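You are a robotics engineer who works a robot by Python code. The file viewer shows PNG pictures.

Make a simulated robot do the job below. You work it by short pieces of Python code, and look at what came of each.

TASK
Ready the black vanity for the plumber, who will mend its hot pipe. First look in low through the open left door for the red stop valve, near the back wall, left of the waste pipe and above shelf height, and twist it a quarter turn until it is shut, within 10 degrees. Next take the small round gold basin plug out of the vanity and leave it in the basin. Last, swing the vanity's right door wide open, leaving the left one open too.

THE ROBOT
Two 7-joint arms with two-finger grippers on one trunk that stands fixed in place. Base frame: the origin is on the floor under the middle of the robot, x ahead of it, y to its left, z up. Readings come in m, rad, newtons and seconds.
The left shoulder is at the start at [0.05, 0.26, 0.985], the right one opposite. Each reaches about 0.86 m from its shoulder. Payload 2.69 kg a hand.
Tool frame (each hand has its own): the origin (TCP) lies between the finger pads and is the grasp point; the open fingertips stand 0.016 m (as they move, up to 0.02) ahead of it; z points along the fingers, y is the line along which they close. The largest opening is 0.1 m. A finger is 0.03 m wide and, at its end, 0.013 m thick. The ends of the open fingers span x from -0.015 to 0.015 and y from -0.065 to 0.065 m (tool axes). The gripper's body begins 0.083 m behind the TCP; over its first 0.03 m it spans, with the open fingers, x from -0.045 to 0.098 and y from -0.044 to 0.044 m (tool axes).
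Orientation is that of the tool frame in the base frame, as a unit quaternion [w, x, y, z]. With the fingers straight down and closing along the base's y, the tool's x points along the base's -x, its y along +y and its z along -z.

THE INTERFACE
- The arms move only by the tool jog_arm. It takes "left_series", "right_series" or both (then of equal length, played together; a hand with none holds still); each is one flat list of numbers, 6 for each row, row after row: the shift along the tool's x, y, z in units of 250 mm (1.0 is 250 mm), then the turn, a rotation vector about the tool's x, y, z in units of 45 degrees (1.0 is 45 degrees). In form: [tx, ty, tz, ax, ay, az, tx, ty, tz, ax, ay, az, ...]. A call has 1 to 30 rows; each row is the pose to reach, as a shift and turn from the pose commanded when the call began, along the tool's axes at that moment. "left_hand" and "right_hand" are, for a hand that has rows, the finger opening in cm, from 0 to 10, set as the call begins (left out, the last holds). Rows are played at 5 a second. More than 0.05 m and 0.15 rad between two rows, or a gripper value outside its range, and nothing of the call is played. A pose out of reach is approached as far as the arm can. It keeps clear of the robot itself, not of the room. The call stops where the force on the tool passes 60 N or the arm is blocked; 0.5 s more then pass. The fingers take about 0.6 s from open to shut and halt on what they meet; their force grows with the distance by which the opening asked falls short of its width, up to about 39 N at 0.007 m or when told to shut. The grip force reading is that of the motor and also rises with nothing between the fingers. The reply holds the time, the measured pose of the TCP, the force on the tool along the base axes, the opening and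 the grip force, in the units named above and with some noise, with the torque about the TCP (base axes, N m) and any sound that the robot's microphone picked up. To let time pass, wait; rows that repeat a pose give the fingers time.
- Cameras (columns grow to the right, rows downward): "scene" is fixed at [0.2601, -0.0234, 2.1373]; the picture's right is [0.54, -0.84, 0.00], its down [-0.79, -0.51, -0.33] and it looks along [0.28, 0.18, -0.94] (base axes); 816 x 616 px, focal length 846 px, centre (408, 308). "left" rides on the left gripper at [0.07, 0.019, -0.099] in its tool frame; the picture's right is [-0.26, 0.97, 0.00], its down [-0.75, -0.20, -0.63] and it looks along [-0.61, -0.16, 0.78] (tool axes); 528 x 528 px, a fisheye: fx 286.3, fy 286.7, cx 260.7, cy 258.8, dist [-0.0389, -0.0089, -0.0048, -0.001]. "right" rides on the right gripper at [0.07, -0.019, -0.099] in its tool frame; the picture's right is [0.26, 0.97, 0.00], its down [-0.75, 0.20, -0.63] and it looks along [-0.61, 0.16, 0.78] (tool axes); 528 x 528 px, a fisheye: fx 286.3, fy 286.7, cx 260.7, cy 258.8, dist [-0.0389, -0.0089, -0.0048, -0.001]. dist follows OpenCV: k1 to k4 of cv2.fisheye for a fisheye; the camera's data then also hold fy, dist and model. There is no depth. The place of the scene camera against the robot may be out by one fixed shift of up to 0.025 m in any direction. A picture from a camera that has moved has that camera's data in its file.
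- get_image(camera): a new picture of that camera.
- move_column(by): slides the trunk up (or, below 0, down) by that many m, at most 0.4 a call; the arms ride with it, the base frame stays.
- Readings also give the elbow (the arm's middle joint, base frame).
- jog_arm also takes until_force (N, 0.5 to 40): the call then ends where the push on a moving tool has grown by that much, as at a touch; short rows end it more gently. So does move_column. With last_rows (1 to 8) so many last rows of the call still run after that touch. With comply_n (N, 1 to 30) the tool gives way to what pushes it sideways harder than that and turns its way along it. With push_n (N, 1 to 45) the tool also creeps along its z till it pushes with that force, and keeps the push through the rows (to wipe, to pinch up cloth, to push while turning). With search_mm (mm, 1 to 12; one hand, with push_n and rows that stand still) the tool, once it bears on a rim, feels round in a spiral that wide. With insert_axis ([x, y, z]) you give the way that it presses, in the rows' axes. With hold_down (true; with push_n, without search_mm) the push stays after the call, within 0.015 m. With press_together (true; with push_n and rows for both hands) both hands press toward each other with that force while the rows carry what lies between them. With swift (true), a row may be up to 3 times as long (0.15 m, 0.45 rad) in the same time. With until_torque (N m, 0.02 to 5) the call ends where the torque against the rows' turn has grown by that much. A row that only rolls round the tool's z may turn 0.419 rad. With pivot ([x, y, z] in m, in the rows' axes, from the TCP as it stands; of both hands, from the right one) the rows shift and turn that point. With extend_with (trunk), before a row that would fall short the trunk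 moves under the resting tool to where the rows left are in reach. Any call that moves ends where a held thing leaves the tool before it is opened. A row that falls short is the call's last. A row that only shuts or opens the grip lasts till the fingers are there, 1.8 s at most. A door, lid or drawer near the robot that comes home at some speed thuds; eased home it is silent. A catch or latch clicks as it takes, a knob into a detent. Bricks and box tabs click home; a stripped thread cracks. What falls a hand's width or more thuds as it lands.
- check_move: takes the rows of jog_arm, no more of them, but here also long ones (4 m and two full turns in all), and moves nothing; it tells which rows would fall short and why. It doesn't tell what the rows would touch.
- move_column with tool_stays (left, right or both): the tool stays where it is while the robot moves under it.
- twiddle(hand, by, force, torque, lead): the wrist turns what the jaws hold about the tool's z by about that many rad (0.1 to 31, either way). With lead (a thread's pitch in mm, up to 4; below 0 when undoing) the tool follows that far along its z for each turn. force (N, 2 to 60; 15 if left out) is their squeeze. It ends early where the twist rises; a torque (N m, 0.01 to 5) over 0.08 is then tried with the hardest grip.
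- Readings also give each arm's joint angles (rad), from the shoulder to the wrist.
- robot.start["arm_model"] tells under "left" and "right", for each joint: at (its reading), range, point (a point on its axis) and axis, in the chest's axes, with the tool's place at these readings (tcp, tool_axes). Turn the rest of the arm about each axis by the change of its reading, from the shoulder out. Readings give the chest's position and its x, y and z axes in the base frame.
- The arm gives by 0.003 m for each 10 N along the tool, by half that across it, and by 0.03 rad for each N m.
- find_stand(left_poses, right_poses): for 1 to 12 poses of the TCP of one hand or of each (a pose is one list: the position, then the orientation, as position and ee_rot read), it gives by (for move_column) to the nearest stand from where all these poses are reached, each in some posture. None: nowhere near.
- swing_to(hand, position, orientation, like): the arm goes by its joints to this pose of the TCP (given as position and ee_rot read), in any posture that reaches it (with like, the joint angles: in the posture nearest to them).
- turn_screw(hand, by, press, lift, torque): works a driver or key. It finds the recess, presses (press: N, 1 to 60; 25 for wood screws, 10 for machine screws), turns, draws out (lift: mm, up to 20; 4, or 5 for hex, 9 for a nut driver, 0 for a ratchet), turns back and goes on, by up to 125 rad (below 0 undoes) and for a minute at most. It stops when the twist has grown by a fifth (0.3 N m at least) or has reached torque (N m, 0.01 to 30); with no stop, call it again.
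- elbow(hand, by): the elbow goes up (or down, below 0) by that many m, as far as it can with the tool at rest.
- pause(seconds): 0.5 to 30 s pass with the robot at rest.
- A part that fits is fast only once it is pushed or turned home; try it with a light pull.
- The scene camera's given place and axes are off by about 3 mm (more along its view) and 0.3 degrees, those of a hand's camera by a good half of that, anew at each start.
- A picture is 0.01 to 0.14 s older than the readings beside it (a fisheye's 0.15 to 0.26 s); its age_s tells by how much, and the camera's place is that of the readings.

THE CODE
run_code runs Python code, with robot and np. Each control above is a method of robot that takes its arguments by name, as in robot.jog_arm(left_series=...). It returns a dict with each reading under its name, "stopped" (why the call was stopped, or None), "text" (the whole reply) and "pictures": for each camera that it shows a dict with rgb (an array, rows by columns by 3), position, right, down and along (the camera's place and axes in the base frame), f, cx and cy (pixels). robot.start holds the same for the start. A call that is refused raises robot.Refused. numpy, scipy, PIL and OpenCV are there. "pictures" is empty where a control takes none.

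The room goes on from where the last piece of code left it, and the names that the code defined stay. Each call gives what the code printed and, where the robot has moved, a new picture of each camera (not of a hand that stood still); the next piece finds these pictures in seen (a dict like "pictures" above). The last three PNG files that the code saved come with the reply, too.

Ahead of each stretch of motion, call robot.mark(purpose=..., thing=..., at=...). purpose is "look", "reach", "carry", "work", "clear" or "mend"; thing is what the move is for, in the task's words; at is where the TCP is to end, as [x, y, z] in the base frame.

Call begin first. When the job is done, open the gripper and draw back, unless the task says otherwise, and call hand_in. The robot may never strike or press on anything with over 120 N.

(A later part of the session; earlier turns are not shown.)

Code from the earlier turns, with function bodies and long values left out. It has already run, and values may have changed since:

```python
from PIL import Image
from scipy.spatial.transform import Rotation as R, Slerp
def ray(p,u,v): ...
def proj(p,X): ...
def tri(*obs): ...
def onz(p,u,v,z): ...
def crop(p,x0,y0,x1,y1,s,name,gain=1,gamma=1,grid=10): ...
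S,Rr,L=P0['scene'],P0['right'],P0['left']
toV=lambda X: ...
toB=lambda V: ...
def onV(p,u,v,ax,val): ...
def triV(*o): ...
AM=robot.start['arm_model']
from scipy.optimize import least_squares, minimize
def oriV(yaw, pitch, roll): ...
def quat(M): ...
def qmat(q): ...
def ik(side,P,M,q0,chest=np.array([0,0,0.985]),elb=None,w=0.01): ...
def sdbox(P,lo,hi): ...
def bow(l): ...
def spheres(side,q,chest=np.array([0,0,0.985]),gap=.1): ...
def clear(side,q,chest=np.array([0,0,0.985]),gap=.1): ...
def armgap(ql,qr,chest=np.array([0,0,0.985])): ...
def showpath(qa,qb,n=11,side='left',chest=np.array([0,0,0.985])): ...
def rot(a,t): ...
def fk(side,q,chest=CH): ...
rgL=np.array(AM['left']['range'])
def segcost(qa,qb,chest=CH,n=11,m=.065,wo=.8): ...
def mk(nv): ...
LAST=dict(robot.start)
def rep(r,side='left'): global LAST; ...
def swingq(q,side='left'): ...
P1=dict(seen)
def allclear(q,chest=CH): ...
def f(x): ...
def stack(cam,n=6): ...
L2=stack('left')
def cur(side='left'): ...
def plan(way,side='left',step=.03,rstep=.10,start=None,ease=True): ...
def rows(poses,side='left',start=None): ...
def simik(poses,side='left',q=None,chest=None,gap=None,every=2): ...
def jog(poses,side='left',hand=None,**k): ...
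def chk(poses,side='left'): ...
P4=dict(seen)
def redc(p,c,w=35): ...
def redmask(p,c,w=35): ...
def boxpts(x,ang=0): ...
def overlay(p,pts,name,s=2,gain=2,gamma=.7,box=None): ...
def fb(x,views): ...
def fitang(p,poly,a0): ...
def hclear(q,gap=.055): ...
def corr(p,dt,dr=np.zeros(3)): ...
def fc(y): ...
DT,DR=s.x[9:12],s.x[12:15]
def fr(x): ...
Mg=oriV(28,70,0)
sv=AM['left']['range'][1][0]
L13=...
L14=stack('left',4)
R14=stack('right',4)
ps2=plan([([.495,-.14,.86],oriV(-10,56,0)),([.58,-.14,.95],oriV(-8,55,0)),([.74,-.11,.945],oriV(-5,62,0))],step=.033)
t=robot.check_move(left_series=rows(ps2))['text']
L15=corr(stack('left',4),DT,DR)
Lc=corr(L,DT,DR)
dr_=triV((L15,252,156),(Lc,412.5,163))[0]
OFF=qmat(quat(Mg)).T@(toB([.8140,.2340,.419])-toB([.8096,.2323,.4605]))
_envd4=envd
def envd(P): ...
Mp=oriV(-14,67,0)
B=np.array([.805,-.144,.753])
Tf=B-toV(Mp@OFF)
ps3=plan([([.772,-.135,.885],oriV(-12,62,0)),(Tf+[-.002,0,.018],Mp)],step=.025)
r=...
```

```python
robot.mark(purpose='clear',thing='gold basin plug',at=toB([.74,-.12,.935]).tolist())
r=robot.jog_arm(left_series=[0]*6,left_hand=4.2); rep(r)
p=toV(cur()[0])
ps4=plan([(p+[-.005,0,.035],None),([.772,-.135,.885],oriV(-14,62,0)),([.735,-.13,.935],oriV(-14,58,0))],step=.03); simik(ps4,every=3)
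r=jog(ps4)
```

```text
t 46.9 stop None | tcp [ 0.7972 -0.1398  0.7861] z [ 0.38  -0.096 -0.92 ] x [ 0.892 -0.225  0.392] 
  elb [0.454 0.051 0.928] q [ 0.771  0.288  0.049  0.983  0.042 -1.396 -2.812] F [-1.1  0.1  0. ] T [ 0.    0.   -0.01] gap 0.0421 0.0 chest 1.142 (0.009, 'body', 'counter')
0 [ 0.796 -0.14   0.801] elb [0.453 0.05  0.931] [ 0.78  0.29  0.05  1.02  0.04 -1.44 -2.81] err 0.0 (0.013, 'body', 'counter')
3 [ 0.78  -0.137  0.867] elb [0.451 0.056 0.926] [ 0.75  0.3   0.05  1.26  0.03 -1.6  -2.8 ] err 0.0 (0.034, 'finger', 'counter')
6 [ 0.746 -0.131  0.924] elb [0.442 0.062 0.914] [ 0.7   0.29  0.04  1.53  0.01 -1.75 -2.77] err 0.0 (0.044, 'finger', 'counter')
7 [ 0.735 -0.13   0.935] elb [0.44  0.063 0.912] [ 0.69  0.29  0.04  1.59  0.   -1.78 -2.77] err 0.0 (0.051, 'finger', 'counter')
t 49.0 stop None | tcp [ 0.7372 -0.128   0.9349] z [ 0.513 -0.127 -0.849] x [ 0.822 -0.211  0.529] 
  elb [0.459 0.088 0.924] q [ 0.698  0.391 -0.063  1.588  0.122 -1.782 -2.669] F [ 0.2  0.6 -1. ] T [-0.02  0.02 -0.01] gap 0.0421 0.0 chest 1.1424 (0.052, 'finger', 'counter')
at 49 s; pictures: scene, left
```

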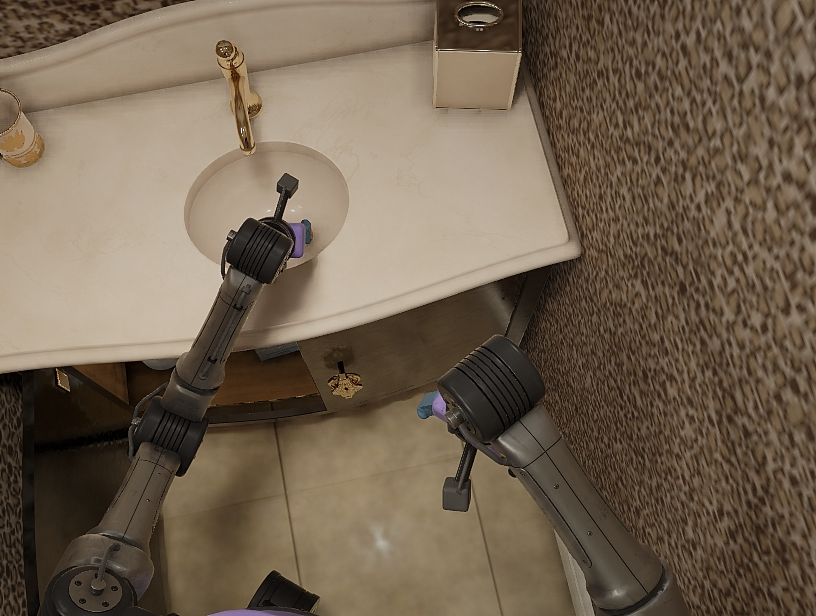

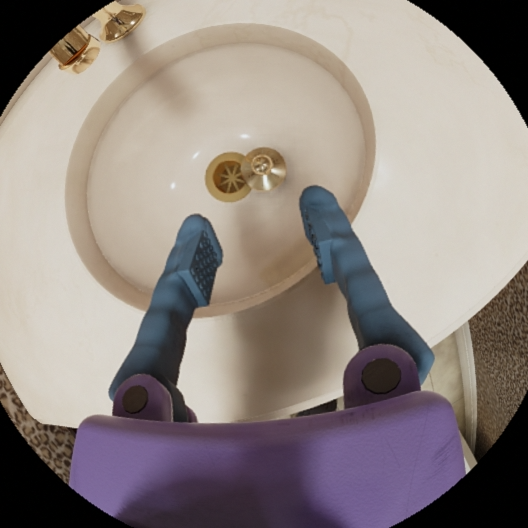

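```python
P16=dict(seen)
L14c=corr(L14,DT,DR);L2c=corr(L2,DT,DR)
crop(L14,90,0,430,240,4,'a.png',gain=2,gamma=.65)
crop(L13,0,0,528,300,3,'b.png',gain=2,gamma=.65,grid=20)
print('edge bottom',triV((L14c,259,157),(Rr,351.5,130.5),(Lc,289.5,78)))
print('edge',onV(L14c,110,7,1,-.101),onV(L14c,190,82,1,-.101))
print('hinge side',onV(L14c,393,98,2,.165),onV(S,496.5,358,2,.165),onV(Rr,258,184,2,.165))
```

```text
edge bottom (array([ 0.6217, -0.0956,  0.1502]), [0.0033, 0.0044, 0.0052])
edge [ 0.6104 -0.101   0.7919] [ 0.6044 -0.101   0.6794]
hinge side [ 0.6501 -0.4955  0.165 ] [ 0.6687 -0.5235  0.165 ] [ 0.6446 -0.5085  0.165 ]
at 49 s; pictures: a.png, b.png
```

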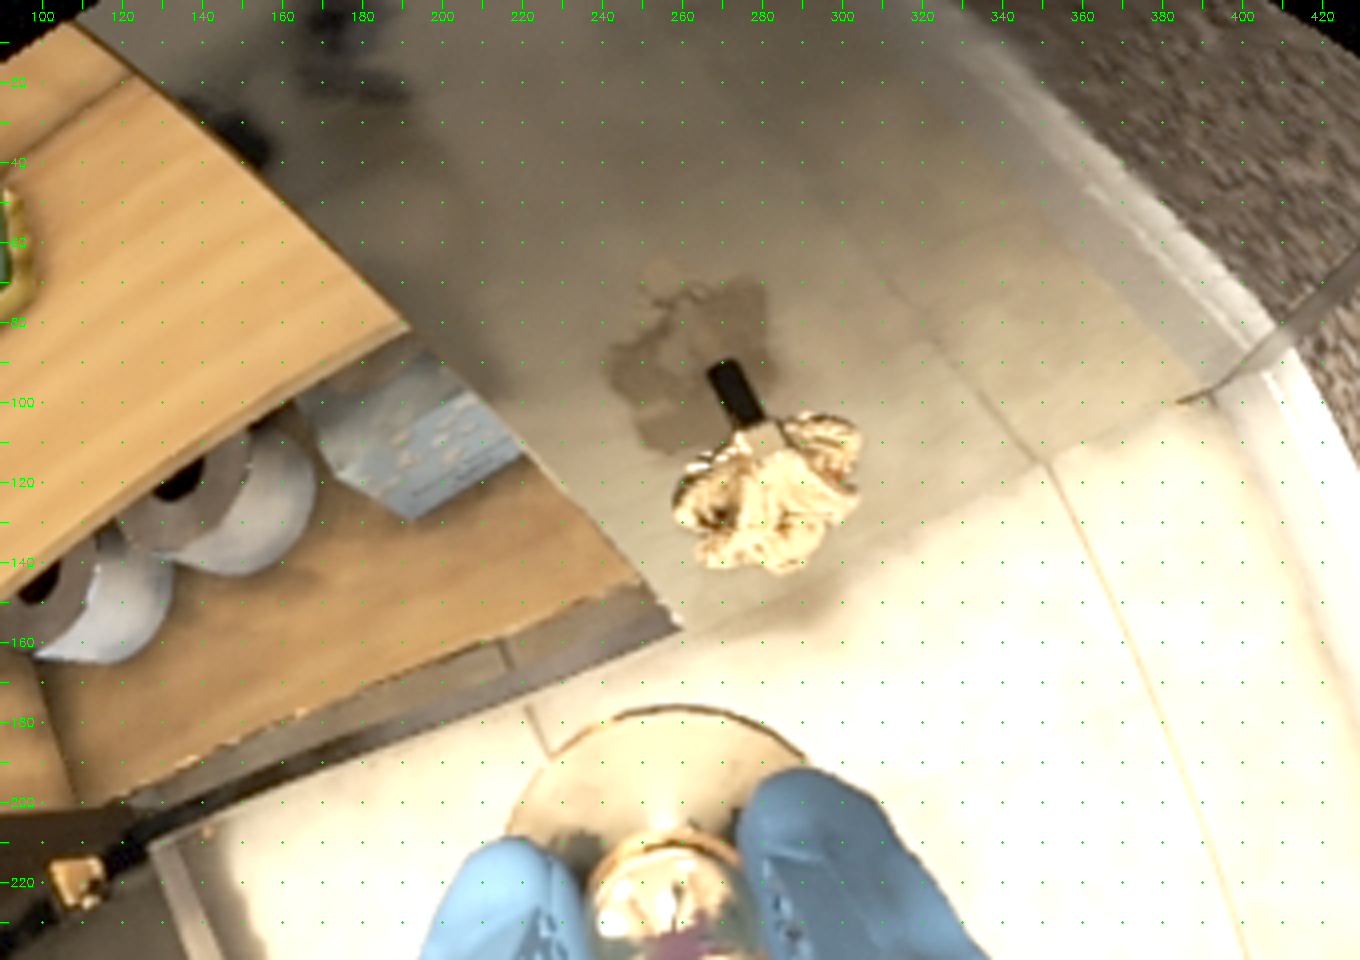

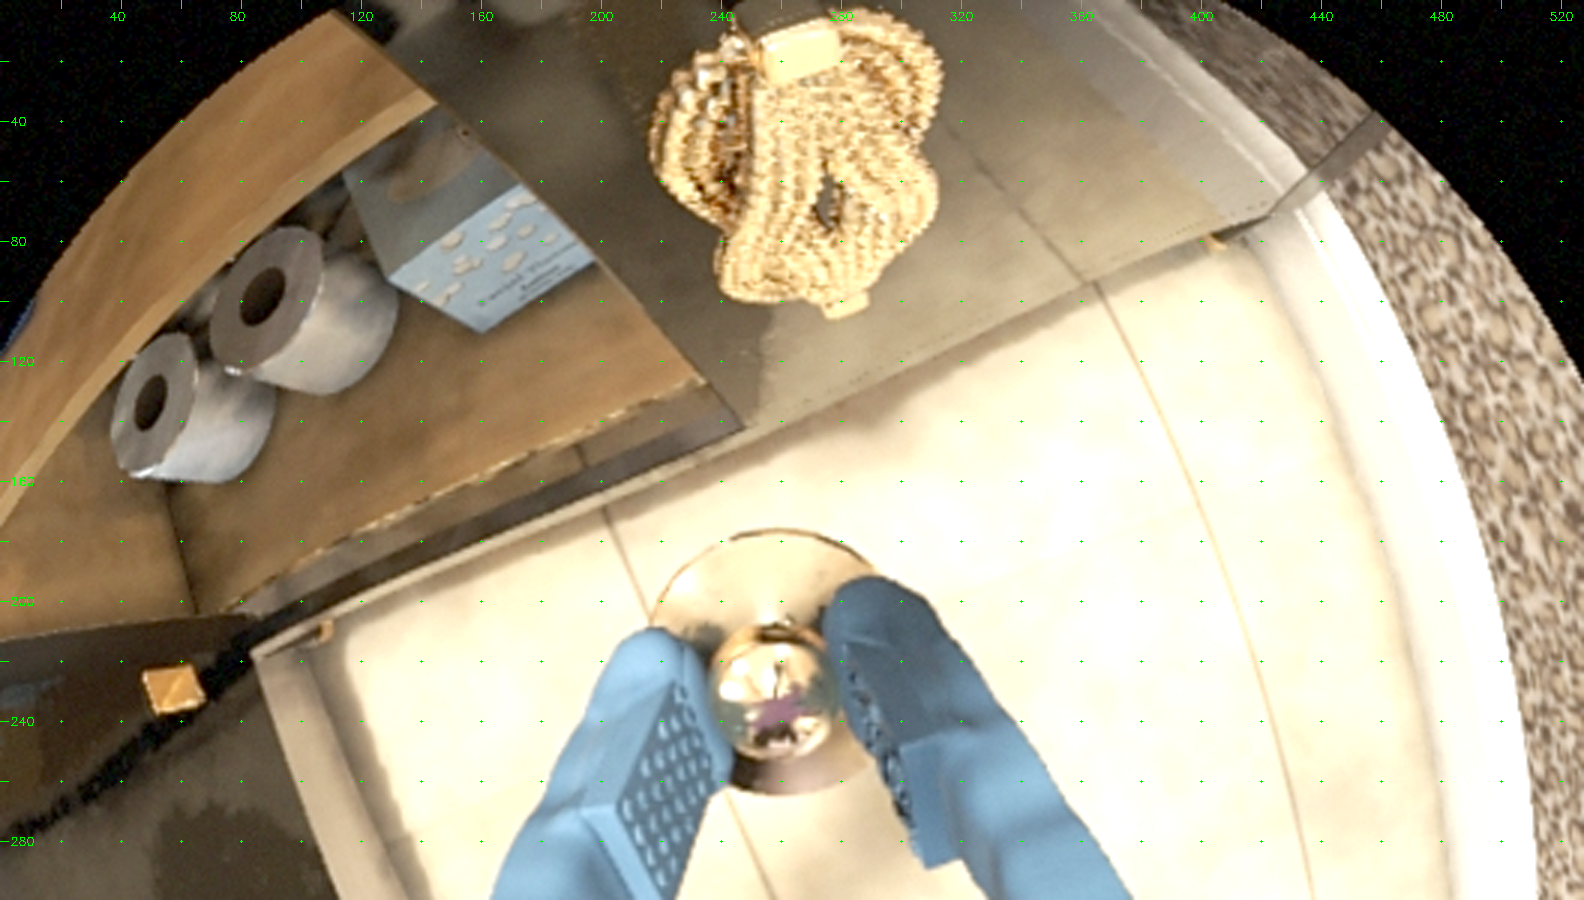

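```python
TOP=True
ps5=plan([([.58,-.13,.94],oriV(-25,50,0)),([.495,-.12,.86],oriV(-35,46,0)),([.485,-.10,.76],oriV(-40,42,0))],step=.033);print(len(ps5))
AM['left']['range'][1][0]=-.02
qD=simik(ps5,gap=.01); AM['left']['range'][1][0]=sv; chk(ps5)
TOP=False
chD=np.array([0,0,1.012])
Mh=oriV(-76,20,0)
for l in(-.03,.0):
    qH,e1,e2=ik('left',toB([.665,l,.62]),Mh,np.array([.1,.2,.6,1.6,1.2,-1.3,-1.8]),chD,elb=toB([.29,.15,.6]));print(qH,e1,e2)
    print([clear('left',qD+(qH-qD)*t,chD,.02) for t in np.linspace(0,1,9)]); showpath(qD,qH,6,chest=chD)
```

```text
15
0 [ 0.718 -0.129  0.936] elb [0.449 0.094 0.911] [ 0.65  0.39 -0.06  1.67  0.12 -1.8  -2.66] err 0.0 (0.051, 'finger', 'counter')
2 [ 0.672 -0.13   0.939] elb [0.43  0.106 0.891] [ 0.56  0.37 -0.08  1.87  0.11 -1.85 -2.64] err 0.0 (0.055, 'finger', 'counter')
4 [ 0.619 -0.13   0.94 ] elb [0.407 0.12  0.872] [ 0.45  0.36 -0.12  2.06  0.09 -1.89 -2.61] err 0.0 (0.057, 'finger', 'counter')
6 [ 0.566 -0.13   0.938] elb [0.384 0.137 0.857] [ 0.35  0.34 -0.17  2.24  0.07 -1.9  -2.6 ] err 0.0 (0.057, 'finger', 'counter')
8 [ 0.513 -0.125  0.896] elb [0.34  0.185 0.837] [ 0.13  0.36 -0.24  2.36  0.01 -1.75 -2.57] err 0.0 (0.06, 'finger', 'counter')
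10 [ 0.492 -0.118  0.846] elb [0.305 0.238 0.836] [-0.07  0.4  -0.27  2.36 -0.04 -1.5  -2.55] err 0.0 (0.026, 'elbow', 'ldoor')
12 [ 0.486 -0.109  0.799] elb [0.282 0.277 0.844] [-0.21  0.44 -0.27  2.3  -0.09 -1.26 -2.52] err 0.0 (0.003, 'elbow', 'ldoor')
14 [ 0.485 -0.1    0.76 ] elb [0.268 0.299 0.852] [-0.3   0.46 -0.27  2.22 -0.14 -1.07 -2.49] err 0.0 (-0.006, 'elbow', 'ldoor')
every row is in reach
[ 0.1281  0.1289  0.7943  1.449  -1.941   1.3818 -1.4364] 3.0345547203258745e-06 6.75774388473087e-06
[(-0.042, 'elbow', 'ldoor'), (-0.029, 'elbow', 'ldoor'), (-0.03, 'finger', 'rdoor'), (-0.011, 'finger', 'rail'), (-0.023, 'body', 'rail'), (-0.027, 'cam', 'counter'), (-0.013, 'cam', 'counter'), (0.005, 'cam', 'rail'), (0.046, 'finger', 'rdoor')]
0.00 tcp [ 0.49 -0.1   0.63] z [ 0.57 -0.48 -0.67] elb [0.27 0.3  0.72] off 0.0 (-0.042, 'elbow', 'ldoor') 0.356
0.20 tcp [ 0.62 -0.11  0.73] z [ 0.83 -0.54 -0.16] elb [0.27 0.27 0.71] off 0.12 (-0.02, 'elbow', 'ldoor') 0.342
0.40 tcp [ 0.67 -0.09  0.8 ] z [ 0.77 -0.6   0.21] elb [0.28 0.24 0.7 ] off 0.19 (-0.019, 'finger', 'rdoor') 0.355
0.60 tcp [ 0.7  -0.08  0.8 ] z [ 0.61 -0.75  0.24] elb [0.29 0.21 0.69] off 0.19 (-0.042, 'finger', 'basin') 0.391
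0.80 tcp [ 0.7  -0.06  0.73] z [ 0.46 -0.89 -0.01] elb [0.29 0.18 0.69] off 0.12 (-0.011, 'cam', 'rail') 0.409
1.00 tcp [ 0.66 -0.03  0.62] z [ 0.23 -0.91 -0.34] elb [0.3  0.15 0.69] off 0.0 (0.036, 'finger', 'rdoor') 0.403
[ 0.1313  0.134   0.882   1.4423 -1.9461  1.4631 -1.4692] 3.29744496850562e-06 7.445615825639052e-06
[(-0.042, 'elbow', 'ldoor'), (-0.029, 'elbow', 'ldoor'), (-0.026, 'finger', 'rdoor'), (-0.017, 'finger', 'rail'), (-0.029, 'body', 'rail'), (-0.032, 'cam', 'counter'), (-0.015, 'cam', 'counter'), (0.004, 'cam', 'rail'), (0.047, 'cam', 'rail')]
0.00 tcp [ 0.49 -0.1   0.63] z [ 0.57 -0.48 -0.67] elb [0.27 0.3  0.72] off 0.0 (-0.042, 'elbow', 'ldoor') 0.356
0.20 tcp [ 0.62 -0.1   0.74] z [ 0.83 -0.54 -0.14] elb [0.27 0.27 0.71] off 0.13 (-0.021, 'elbow', 'ldoor') 0.343
0.40 tcp [ 0.68 -0.08  0.81] z [ 0.77 -0.6   0.23] elb [0.28 0.24 0.7 ] off 0.2 (-0.026, 'finger', 'rdoor') 0.359
0.60 tcp [ 0.7  -0.07  0.81] z [ 0.61 -0.75  0.25] elb [0.29 0.21 0.7 ] off 0.2 (-0.043, 'finger', 'basin') 0.4
0.80 tcp [ 0.71 -0.04  0.73] z [ 0.47 -0.88 -0.01] elb [0.29 0.18 0.69] off 0.12 (-0.013, 'cam', 'rail') 0.409
1.00 tcp [ 0.66 -0.    0.62] z [ 0.23 -0.91 -0.34] elb [0.3  0.15 0.69] off 0.0 (0.047, 'cam', 'rail') 0.404
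at 49 s; pictures: scene
```

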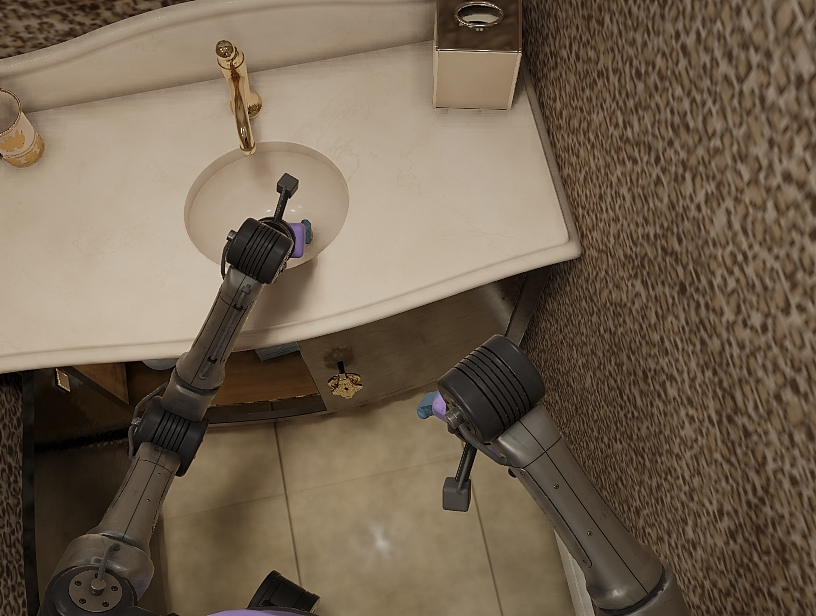

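```python
TOP=True
ps5=plan([([.58,-.15,.94],oriV(-20,50,0)),([.47,-.17,.89],oriV(-30,50,0)),([.425,-.17,.80],oriV(-38,52,0))],step=.033);print(len(ps5))
AM['left']['range'][1][0]=-.02
qD=simik(ps5,gap=.01); AM['left']['range'][1][0]=sv; chk(ps5)
TOP=False
chD=np.array([0,0,.962])
print(min(clear('left',qD,chD+[0,0,h],.02) for h in np.linspace(0,.18,10)))
for yaw,pit,ro,d,l in((-76,25,255,.665,.0),(-70,30,255,.66,.02),(-70,30,255,.65,.0)):
    Mh=oriV(yaw,pit,ro)
    qH,e1,e2=ik('left',toB([d,l,.58]),Mh,np.array([.13,.13,.85,1.45,1.2,-1.4,-2.7]),chD,elb=toB([.29,.15,.6]));print(qH,e1,e2)
    print(min([clear('left',qD+(qH-qD)*t,chD,.02) for t in np.linspace(0,1,29)])); showpath(qD,qH,6,chest=chD)
```

```text
15
0 [ 0.72  -0.13   0.936] elb [0.449 0.092 0.912] [ 0.66  0.38 -0.07  1.66  0.12 -1.8  -2.66] err 0.0 (0.051, 'finger', 'counter')
2 [ 0.675 -0.136  0.939] elb [0.431 0.099 0.894] [ 0.58  0.36 -0.1   1.83  0.08 -1.85 -2.61] err 0.0 (0.055, 'finger', 'counter')
4 [ 0.622 -0.143  0.94 ] elb [0.409 0.104 0.876] [ 0.5   0.33 -0.16  2.01  0.02 -1.89 -2.56] err 0.0 (0.057, 'finger', 'counter')
6 [ 0.564 -0.153  0.939] elb [0.387 0.108 0.861] [ 0.42  0.29 -0.26  2.17 -0.04 -1.94 -2.52] err 0.0 (0.059, 'finger', 'counter')
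8 [ 0.503 -0.166  0.915] elb [0.358 0.118 0.844] [ 0.32  0.26 -0.38  2.26 -0.11 -1.93 -2.48] err 0.0 (0.079, 'finger', 'counter')
10 [ 0.462 -0.17   0.881] elb [0.333 0.143 0.832] [ 0.21  0.26 -0.47  2.3  -0.14 -1.85 -2.46] err 0.0 (0.108, 'finger', 'counter')
12 [ 0.437 -0.17   0.839] elb [0.314 0.173 0.827] [ 0.1   0.29 -0.53  2.29 -0.15 -1.72 -2.43] err 0.0 (0.09, 'elbow', 'ldoor')
14 [ 0.425 -0.17   0.8  ] elb [0.303 0.198 0.827] [ 0.03  0.32 -0.56  2.24 -0.16 -1.59 -2.42] err 0.0 (0.068, 'elbow', 'ldoor')
every row is in reach
(0.065, 'elbow', 'ldoor')
[ 0.1369  0.1372  0.8626  1.5172  1.1006 -1.4922 -2.6882] 2.2256505821605486e-06 5.040516889727579e-06
(-0.024, 'cam', 'rdoor')
0.00 tcp [ 0.43 -0.17  0.62] z [ 0.49 -0.38 -0.79] elb [0.3  0.2  0.65] off 0.0 (0.065, 'elbow', 'ldoor') 0.261
0.20 tcp [ 0.49 -0.15  0.6 ] z [ 0.37 -0.33 -0.87] elb [0.31 0.19 0.65] off 0.03 (0.044, 'finger', 'knob') 0.275
0.40 tcp [ 0.55 -0.13  0.58] z [ 0.23 -0.39 -0.89] elb [0.31 0.18 0.64] off 0.04 (0.0, 'cam', 'rdoor') 0.318
0.60 tcp [ 0.59 -0.09  0.57] z [ 0.12 -0.54 -0.84] elb [0.31 0.17 0.64] off 0.04 (0.009, 'finger', 'rdoor') 0.391
0.80 tcp [ 0.63 -0.05  0.57] z [ 0.11 -0.73 -0.68] elb [0.3  0.16 0.64] off 0.03 (-0.01, 'finger', 'rdoor') 0.405
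1.00 tcp [ 0.66 -0.    0.58] z [ 0.22 -0.88 -0.42] elb [0.3  0.15 0.64] off 0.0 (0.07, 'finger', 'rdoor') 0.403
[ 0.1018  0.0942  0.8919  1.6356  0.989  -1.4763 -2.5883] 1.5235848435370786e-07 3.441577021242946e-07
(-0.017, 'cam', 'rdoor')
0.00 tcp [ 0.43 -0.17  0.62] z [ 0.49 -0.38 -0.79] elb [0.3  0.2  0.65] off 0.0 (0.065, 'elbow', 'ldoor') 0.261
0.20 tcp [ 0.49 -0.15  0.6 ] z [ 0.39 -0.35 -0.85] elb [0.3  0.19 0.64] off 0.03 (0.047, 'finger', 'knob') 0.272
0.40 tcp [ 0.55 -0.13  0.59] z [ 0.28 -0.4  -0.87] elb [0.3  0.18 0.64] off 0.05 (0.003, 'cam', 'rdoor') 0.311
0.60 tcp [ 0.6  -0.09  0.59] z [ 0.2  -0.52 -0.83] elb [0.3  0.17 0.64] off 0.04 (0.004, 'finger', 'rdoor') 0.381
0.80 tcp [ 0.63 -0.04  0.58] z [ 0.19 -0.69 -0.7 ] elb [0.29 0.16 0.64] off 0.03 (0.004, 'finger', 'rdoor') 0.405
1.00 tcp [0.66 0.02 0.58] z [ 0.3  -0.81 -0.5 ] elb [0.28 0.15 0.64] off 0.0 (0.069, 'wrist', 'rail') 0.404
[ 0.0756  0.0706  0.8338  1.6762  0.9838 -1.429  -2.5499] 1.1384589277999112e-06 2.5529451326378298e-06
(-0.015, 'cam', 'rdoor')
0.00 tcp [ 0.43 -0.17  0.62] z [ 0.49 -0.38 -0.79] elb [0.3  0.2  0.65] off 0.0 (0.065, 'elbow', 'ldoor') 0.261
0.20 tcp [ 0.49 -0.16  0.6 ] z [ 0.39 -0.36 -0.85] elb [0.3  0.19 0.64] off 0.03 (0.051, 'finger', 'knob') 0.271
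0.40 tcp [ 0.54 -0.13  0.59] z [ 0.28 -0.42 -0.86] elb [0.29 0.18 0.64] off 0.04 (0.014, 'cam', 'rdoor') 0.306
0.60 tcp [ 0.58 -0.1   0.59] z [ 0.2  -0.54 -0.82] elb [0.29 0.17 0.64] off 0.04 (0.016, 'cam', 'rdoor') 0.371
0.80 tcp [ 0.62 -0.06  0.58] z [ 0.2  -0.7  -0.69] elb [0.28 0.16 0.64] off 0.03 (-0.014, 'finger', 'rdoor') 0.406
1.00 tcp [0.65 0.   0.58] z [ 0.3  -0.81 -0.5 ] elb [0.27 0.15 0.64] off 0.0 (0.064, 'finger', 'rdoor') 0.405
at 49 s; pictures: scene
```

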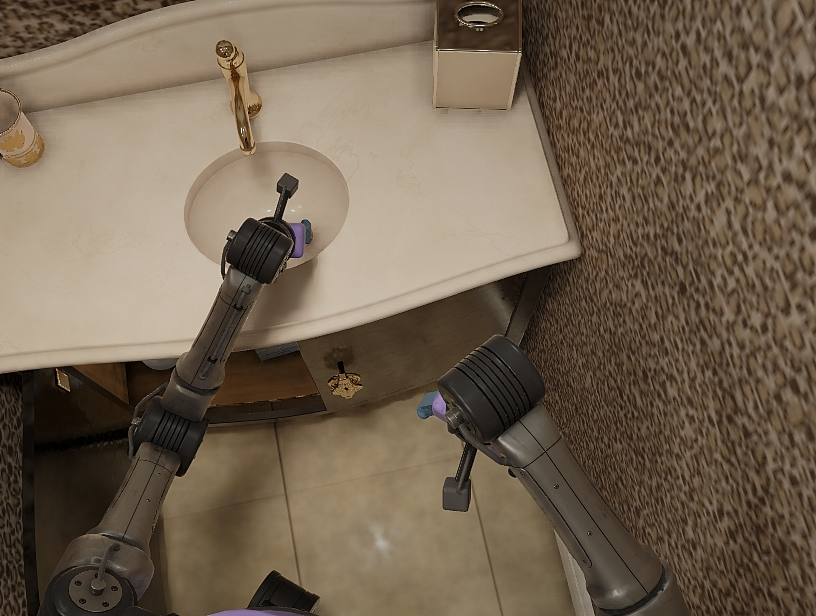

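```python
def allclear2(q,chest):
    C,r,n=spheres('left',q,chest,.02)
    d=np.min(np.stack(list(envd(C).values())),0)-r
    return d
def seg2(qa,qb,chest,n=13,m=.05):
    res=[];ps=[]
    for t in np.linspace(0,1,n):
        q=qa+(qb-qa)*t; res.append(np.maximum(0,m-allclear2(q,chest))*40); ps.append(fk('left',q,chest)[0])
    res.append(np.diff(ps,axis=0).ravel()*3); res.append((qb-qa)*.1); return np.concatenate(res)
TOP=False
ps5=plan([([.58,-.14,.94],oriV(-20,50,0)),([.49,-.15,.915],oriV(-27,50,0))],step=.033)
TOP=True; qC=simik(ps5,gap=.01,every=4); TOP=False
chC=np.array(LAST['chest position'])
Mh=oriV(-80,28,262); Ph=toB([.63,-.02,.58])
def f(x):
    a,b=x[:7],x[7:]; p,M,_,_=fk('left',b,chD)
    return np.concatenate([seg2(qC,a,chC,7),seg2(a,b,chD),np.maximum(0,.05-allclear2(a,(chC+chD)/2))*40,(p-Ph)*[5,5,10],R.from_matrix(M@Mh.T).as_rotvec()*1.5])
lo=rgL[:,0]+.15;hi=rgL[:,1]-.15;lo[1]=.1
s=least_squares(f,np.r_[qD,[.1,.13,.85,1.6,1.2,-1.5,-2.6]],bounds=(np.tile(lo,2),np.tile(hi,2)),max_nfev=40)
qD2,qH=s.x[:7],s.x[7:];print(s.cost,qD2,qH,toV(fk('left',qH)[1][:,0])); showpath(qC,qD2,6,chest=chC); showpath(qD2,qH,9,chest=chD)
print([clear('left',qD2+(qH-qD2)*t,chD,.02) for t in np.linspace(0,1,9)])
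```

```text
0 [ 0.721 -0.129  0.936] elb [0.45  0.093 0.913] [ 0.66  0.39 -0.06  1.66  0.12 -1.8  -2.66] err 0.0 (0.051, 'finger', 'counter')
4 [ 0.625 -0.136  0.94 ] elb [0.409 0.11  0.875] [ 0.48  0.34 -0.14  2.02  0.03 -1.89 -2.56] err 0.0 (0.057, 'finger', 'counter')
8 [ 0.524 -0.146  0.928] elb [0.368 0.123 0.849] [ 0.34  0.28 -0.3   2.28 -0.06 -1.96 -2.51] err 0.0 (0.071, 'finger', 'counter')
10 [ 0.49  -0.15   0.915] elb [0.352 0.13  0.84 ] [ 0.28  0.27 -0.38  2.33 -0.1  -1.95 -2.49] err 0.0 (0.09, 'finger', 'counter')
0.042359429659664244 [-0.1151  0.1263  0.1197  2.3619  0.2902 -1.7702 -2.4669] [-0.0071  0.1119  0.7766  1.6972  1.1293 -1.5063 -2.7341] [ 0.9647  0.2318 -0.1249]
0.00 tcp [ 0.49 -0.15  0.92] z [ 0.57 -0.29 -0.77] elb [0.35 0.13 0.84] off 0.0 (0.072, 'finger', 'counter') 0.179
0.20 tcp [ 0.49 -0.14  0.89] z [ 0.5  -0.31 -0.81] elb [0.33 0.14 0.83] off 0.0 (0.065, 'finger', 'counter') 0.197
0.40 tcp [ 0.48 -0.13  0.88] z [ 0.42 -0.34 -0.84] elb [0.31 0.15 0.82] off 0.01 (0.067, 'finger', 'counter') 0.217
0.60 tcp [ 0.48 -0.11  0.86] z [ 0.35 -0.36 -0.86] elb [0.28 0.17 0.82] off 0.01 (0.074, 'finger', 'counter') 0.241
0.80 tcp [ 0.48 -0.09  0.84] z [ 0.3  -0.38 -0.88] elb [0.26 0.18 0.82] off 0.01 (0.066, 'elbow', 'ldoor') 0.267
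1.00 tcp [ 0.47 -0.07  0.82] z [ 0.25 -0.4  -0.88] elb [0.24 0.19 0.82] off 0.0 (0.051, 'elbow', 'ldoor') 0.295
0.00 tcp [ 0.47 -0.07  0.64] z [ 0.25 -0.4  -0.88] elb [0.24 0.19 0.63] off 0.0 (0.05, 'elbow', 'ldoor') 0.295
0.12 tcp [ 0.49 -0.07  0.63] z [ 0.19 -0.44 -0.88] elb [0.24 0.19 0.63] off 0.01 (0.05, 'elbow', 'ldoor') 0.316
0.25 tcp [ 0.51 -0.07  0.61] z [ 0.14 -0.49 -0.86] elb [0.24 0.19 0.63] off 0.02 (0.051, 'elbow', 'ldoor') 0.341
0.38 tcp [ 0.52 -0.06  0.6 ] z [ 0.1  -0.54 -0.83] elb [0.25 0.19 0.63] off 0.02 (0.052, 'elbow', 'ldoor') 0.37
0.50 tcp [ 0.54 -0.05  0.59] z [ 0.07 -0.61 -0.79] elb [0.25 0.18 0.63] off 0.02 (0.053, 'elbow', 'ldoor') 0.401
0.62 tcp [ 0.56 -0.05  0.59] z [ 0.06 -0.68 -0.73] elb [0.25 0.18 0.63] off 0.02 (0.041, 'finger', 'rdoor') 0.412
0.75 tcp [ 0.57 -0.03  0.58] z [ 0.07 -0.75 -0.66] elb [0.26 0.18 0.64] off 0.02 (0.028, 'finger', 'rdoor') 0.412
0.88 tcp [ 0.59 -0.02  0.58] z [ 0.1  -0.81 -0.58] elb [0.26 0.18 0.64] off 0.01 (0.03, 'finger', 'rdoor') 0.411
1.00 tcp [ 0.61 -0.01  0.58] z [ 0.15 -0.87 -0.48] elb [0.26 0.18 0.64] off 0.0 (0.05, 'finger', 'rdoor') 0.41
[(0.05, 'elbow', 'ldoor'), (0.05, 'elbow', 'ldoor'), (0.051, 'elbow', 'ldoor'), (0.052, 'elbow', 'ldoor'), (0.053, 'elbow', 'ldoor'), (0.052, 'wrist', 'counter'), (0.049, 'finger', 'rdoor'), (0.054, 'finger', 'rdoor'), (0.058, 'elbow', 'ldoor')]
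at 49 s; pictures: none, as the robot has not moved
```

```python
HG=np.array([.655,-.525])
Mh=fk('left',qH,chD)[1]; zh=toV(Mh[:,2])
def tipat(phi,rad,z=.575): return np.array([HG[0]+rad*np.sin(np.radians(phi)),HG[1]+rad*np.cos(np.radians(phi)),z])
st=fk('left',qH,chD)[:2]
psH=plan([([.672,-.045,.585],None),(tipat(4,.382)-.02*zh,None)],start=st)
qq=simik(psH,q=qH,chest=chD,gap=0.0,every=2)
RDOOR=False
arc=[(toB(tipat(a,.38)-.02*zh),Mh) for a in np.linspace(2,-88,25)]
simik(arc,q=qq,chest=chD,gap=0.,every=3); RDOOR=True
robot.mark(purpose='reach',thing="vanity's right door",at=toB(tipat(4,.382)-.02*zh).tolist())
TOP=True; r=jog(ps5,hand=0.0); TOP=False
qc=np.array(r['left_joint angles'])
c=min(clear('left',qc+(qD2-qc)*t,chC,.02) for t in np.linspace(0,1,20));print(c)
if c[0]>.04 and not r['stopped']:
    r=swingq(qD2); qc=np.array(r['left_joint angles'])
    c=min(clear('left',qc,chD+[0,0,h],.02) for h in np.linspace(0,.18,10)); c2=min(clear('left',qc+(qH-qc)*t,chD,.02) for t in np.linspace(0,1,30));print(c,c2)
    if c[0]>.035 and c2[0]>.035:
        r=robot.move_column(by=-.18); rep(r)
        r=swingq(qH)
```

```text
0 [ 0.627 -0.01   0.582] elb [0.279 0.174 0.638] [ 0.04  0.14  0.76  1.64  1.12 -1.5  -2.73] err 0.0 (0.061, 'elbow', 'ldoor')
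2 [ 0.664 -0.032  0.585] elb [0.316 0.161 0.646] [ 0.14  0.2   0.72  1.51  1.09 -1.47 -2.74] err 0.0 (0.048, 'finger', 'rdoor')
4 [ 0.676 -0.068  0.585] elb [0.328 0.141 0.65 ] [ 0.21  0.18  0.66  1.46  1.04 -1.42 -2.72] err 0.0 (0.024, 'finger', 'rdoor')
6 [ 0.679 -0.11   0.585] elb [0.334 0.119 0.653] [ 0.27  0.15  0.6   1.42  0.98 -1.37 -2.7 ] err 0.0 (0.016, 'finger', 'rdoor')
7 [ 0.679 -0.127  0.585] elb [0.335 0.11  0.655] [ 0.29  0.13  0.58  1.4   0.95 -1.34 -2.69] err 0.0 (0.012, 'finger', 'rdoor')
0 [ 0.665 -0.128  0.585] elb [0.322 0.111 0.65 ] [ 0.26  0.11  0.58  1.46  0.95 -1.35 -2.68] err 0.0 (0.054, 'cam', 'pipe')
3 [ 0.591 -0.133  0.585] elb [0.252 0.115 0.635] [ 0.09 -0.03  0.55  1.72  0.91 -1.35 -2.62] err 0.0 (0.082, 'wrist', 'rail')
6 [ 0.519 -0.152  0.585] elb [0.184 0.111 0.635] [-0.05 -0.18  0.47  1.91  0.83 -1.31 -2.6 ] err 0.0 (0.12, 'wrist', 'counter')
9 [ 0.452 -0.185  0.585] elb [0.122 0.099 0.65 ] [-0.17 -0.34  0.35  2.02  0.7  -1.24 -2.6 ] err 0.0 (0.157, 'upper', 'ldoor')
12 [ 0.393 -0.23   0.585] elb [0.084 0.104 0.663] [-0.28 -0.4   0.13  2.04  0.56 -1.08 -2.53] err 0.0 (0.158, 'upper', 'ldoor')
15 [ 0.344 -0.286  0.585] elb [0.076 0.106 0.667] [-0.3  -0.4  -0.1   1.97  0.38 -0.9  -2.37] err 0.0 (0.159, 'upper', 'ldoor')
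18 [ 0.306 -0.35   0.585] elb [0.091 0.088 0.663] [-0.22 -0.4  -0.27  1.82  0.18 -0.77 -2.14] err 0.0 (0.163, 'upper', 'ldoor')
21 [ 0.282 -0.421  0.585] elb [0.125 0.05  0.661] [-0.05 -0.4  -0.4   1.59 -0.02 -0.68 -1.86] err 0.0 (0.166, 'finger', 'rwall')
24 [ 0.272 -0.494  0.585] elb [ 0.177 -0.003  0.672] [ 0.2  -0.4  -0.5   1.29 -0.16 -0.6  -1.52] err 0.0 (0.092, 'finger', 'rwall')
t 51.6 stop None | tcp [ 0.4863 -0.1546  0.9145] z [ 0.575 -0.295 -0.764] x [ 0.684 -0.339  0.646] 
  elb [0.355 0.128 0.84 ] q [ 0.295  0.269 -0.401  2.327 -0.105 -1.957 -2.459] F [ 0.3  0.3 -0.1] T [0.02 0.04 0.01] gap 0.0001 34.7 chest 1.1418 (0.096, 'finger', 'counter')
(0.051, 'elbow', 'ldoor')
t 53.0 stop None | tcp [ 0.4728 -0.0741  0.8201] z [ 0.25  -0.402 -0.881] x [ 0.946 -0.095  0.311] 
  elb [0.272 0.231 0.827] q [-0.129  0.288  0.047  2.363  0.377 -1.714 -2.306] F [ 0.2 -0.4 -0.1] T [ 0.02 -0.02 -0.01] gap 0.0001 35.1 chest 1.1418 (0.02, 'elbow', 'ldoor')
(0.015, 'elbow', 'ldoor') (0.015, 'elbow', 'ldoor')
at 53 s; pictures: scene, left
```

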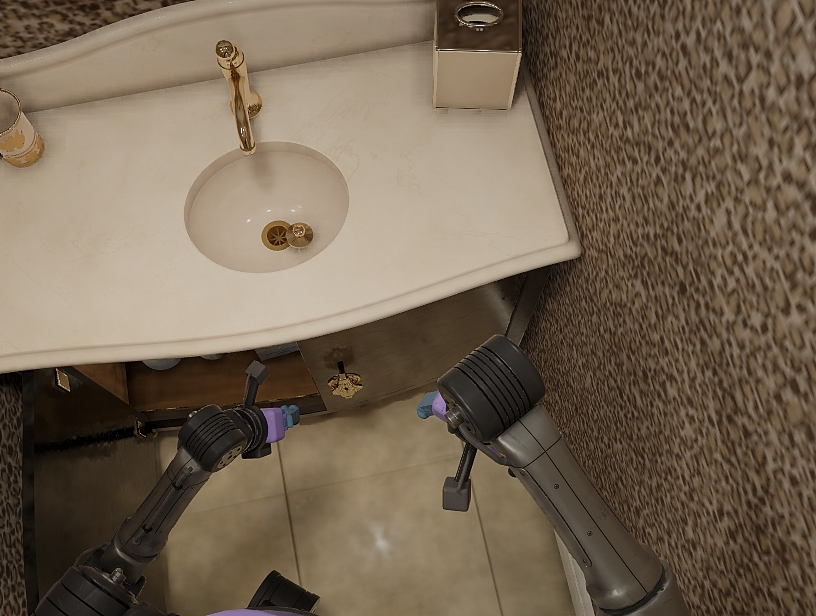

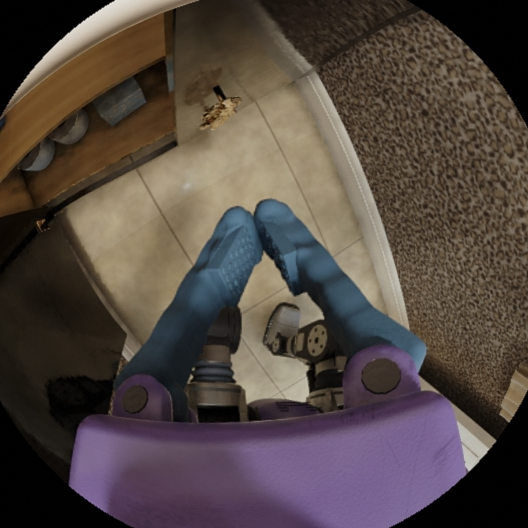

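```python
P17=dict(seen)
def elbcyl(q,ch,hl=.055,rr=.048):
    _,_,pts,axs=fk('left',np.array(q),np.array(ch)); a=axs[3]; b=np.cross(a,[0,0,1]);b/=np.linalg.norm(b);c=np.cross(a,b)
    return toV(np.array([pts[3]+s*hl*a+rr*(np.cos(t)*b+np.sin(t)*c) for s in(-1,1) for t in np.linspace(0,6.28,60)]))
overlay(P16['scene'],elbcyl([0.698,0.391,-0.063,1.588,0.122,-1.782,-2.669],[0,0,1.1424]),'a.png',s=6,gain=1.3,box=(130,350,270,490))
E=elbcyl(LAST['left_joint angles'],LAST['chest position']);print(E[:,1].max())
R17=stack('right',3)
overlay(R17,list(E)+[[d,.331,z] for d in(.23,.43,.62) for z in np.linspace(.16,.82,30)],'b.png',s=5,gain=2,box=(340,0,528,200))
Image.fromarray((np.clip(np.hstack([P1['scene']['rgb'][360:,:180],P17['scene']['rgb'][360:,:180]])/255*2.5,0,1)**.7*255).astype(np.uint8)).resize((1080,768)).save('c.png')
```

```text
0.30326986176295656
at 53 s; pictures: a.png, b.png, c.png
```

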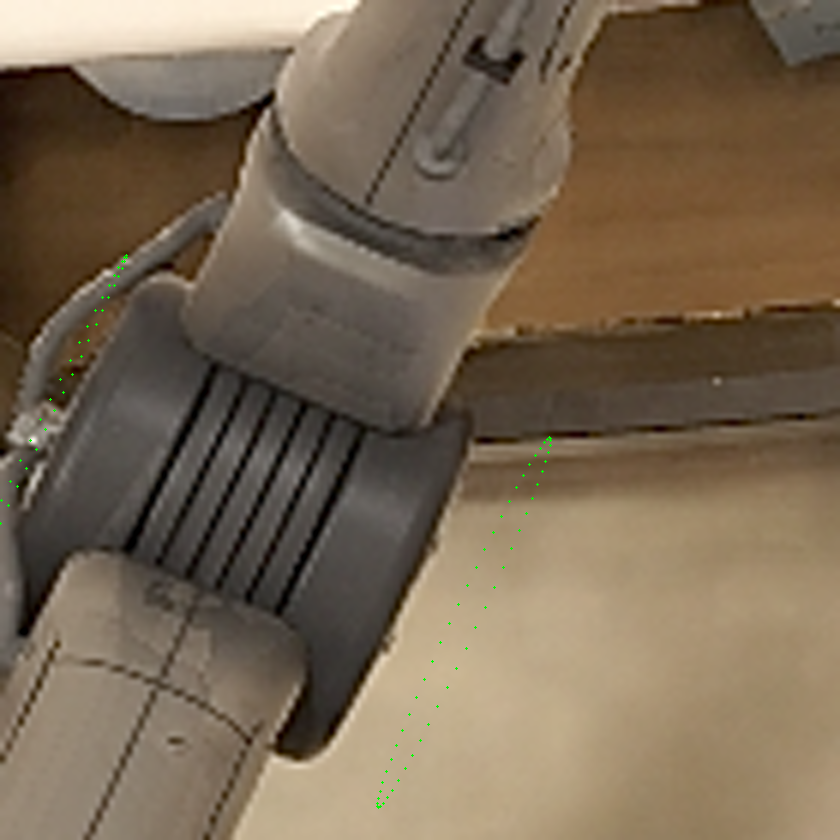

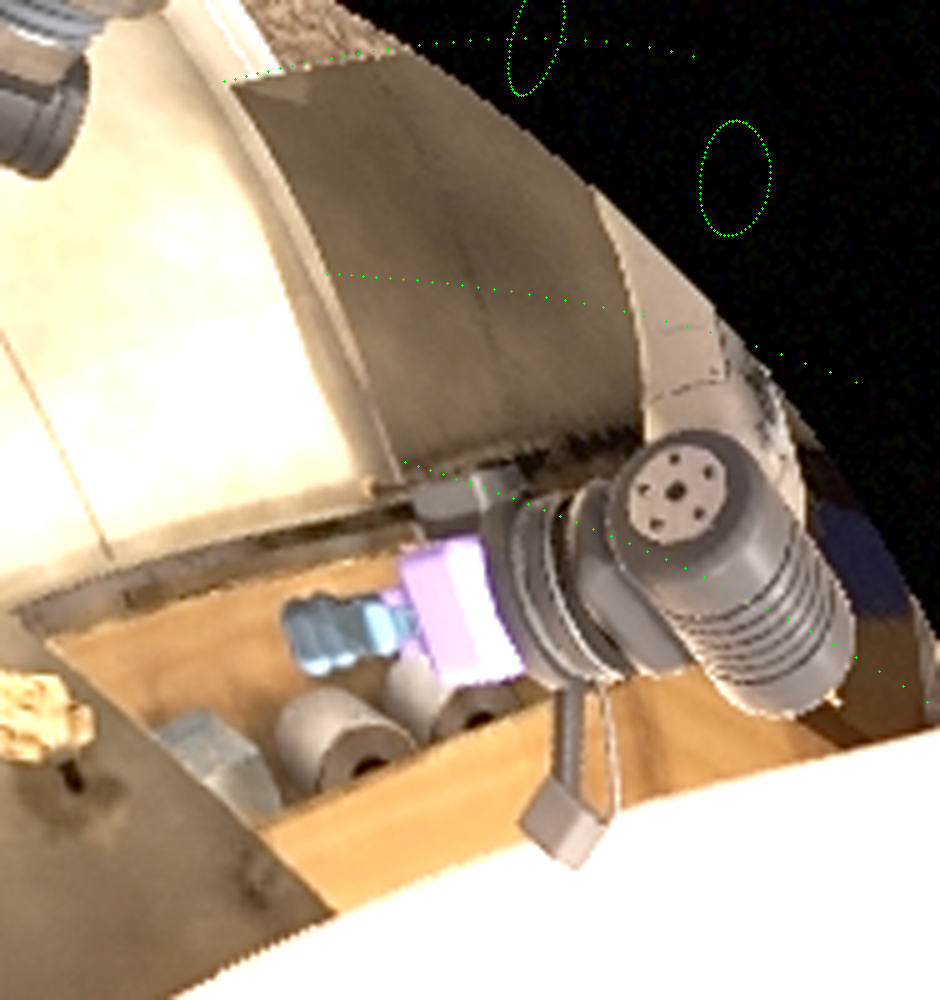

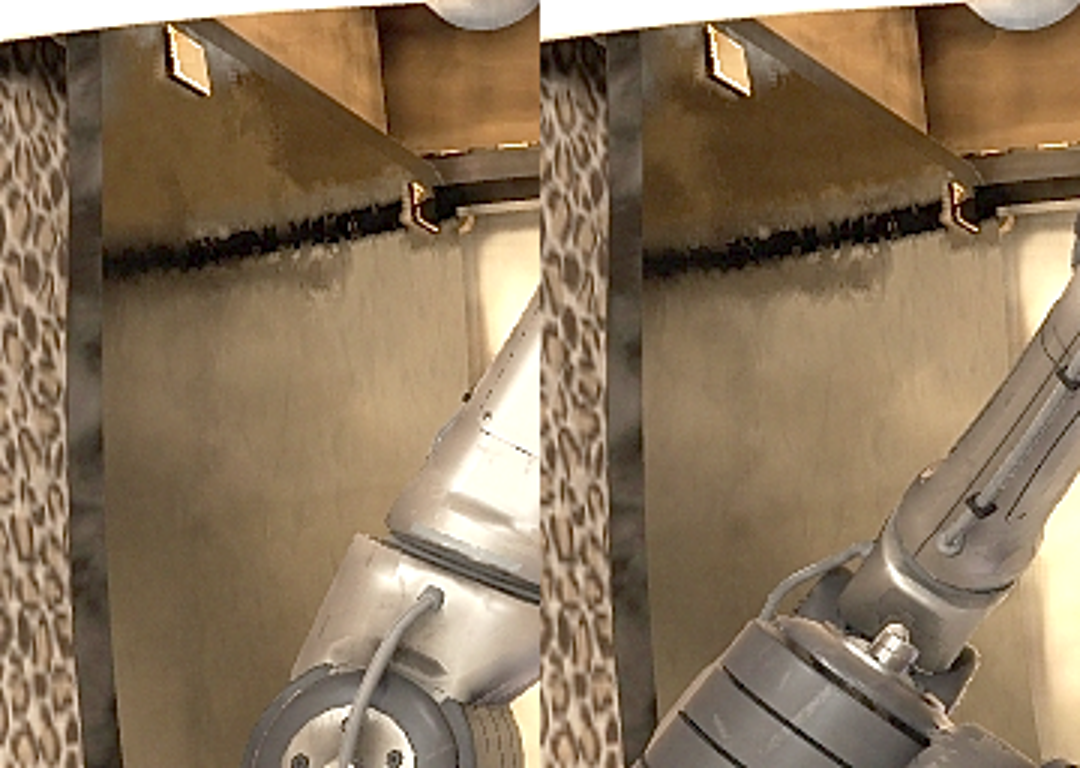

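```python
qc=np.array(LAST['left_joint angles'])
qH,e1,e2=ik('left',toB([.625,-.005,.582]),Mh,qH,chD,elb=toB([.28,.17,.6]))
def clear_noelb(q,ch,gap=.02):
    C,r_,n=spheres('left',q,ch,gap); r_=r_.copy(); r_[[i for i,x in enumerate(n) if x=='elbow']]-=.015
    return min((round(float((d-r_).min()),3),n[int(np.argmin(d-r_))],k) for k,d in envd(C).items())
cs=[clear_noelb(qc+(qH-qc)*t,chD) for t in np.linspace(0,1,11)];print(cs)
if min(cs)[0]>.025:
    robot.mark(purpose='reach',thing="vanity's right door",at=toB(tipat(4,.382)-.02*zh).tolist())
    r=robot.move_column(by=-.18); rep(r)
    r=swingq(qH)
    L18=corr(stack('left',4),DT,DR)
    overlay(L18,[[d,-.10,z] for d in(.618,.638) for z in np.linspace(.3,.8,26)],'a.png',s=2,gain=2)
```

```text
[(0.03, 'elbow', 'ldoor'), (0.034, 'elbow', 'ldoor'), (0.039, 'elbow', 'ldoor'), (0.044, 'elbow', 'ldoor'), (0.037, 'wrist', 'counter'), (0.035, 'wrist', 'counter'), (0.034, 'wrist', 'counter'), (0.037, 'wrist', 'counter'), (0.046, 'finger', 'rdoor'), (0.056, 'finger', 'rdoor'), (0.068, 'finger', 'rdoor')]
t 55.8 stop None | tcp [ 0.473  -0.0731  0.6411] z [ 0.249 -0.402 -0.881] x [ 0.945 -0.098  0.312] 
  elb [0.271 0.23  0.645] q [-0.127  0.29   0.044  2.363  0.374 -1.714 -2.304] F [ 0.  -0.8  0. ] T [-0.01 -0.02  0.02] gap 0.0001 34.6 chest 0.9617 (0.015, 'elbow', 'ldoor')
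t 57.7 stop None | tcp [ 0.6257 -0.0064  0.5828] z [ 0.145 -0.865 -0.481] x [ 0.964  0.232 -0.127] 
  elb [0.278 0.171 0.636] q [ 0.037  0.134  0.785  1.649  1.117 -1.522 -2.74 ] F [ 0.  -0.1  0.4] T [0.01 0.01 0.01] gap 0.0001 34.6 chest 0.9606 (0.064, 'elbow', 'ldoor')
at 58 s; pictures: scene, right, left, a.png
```

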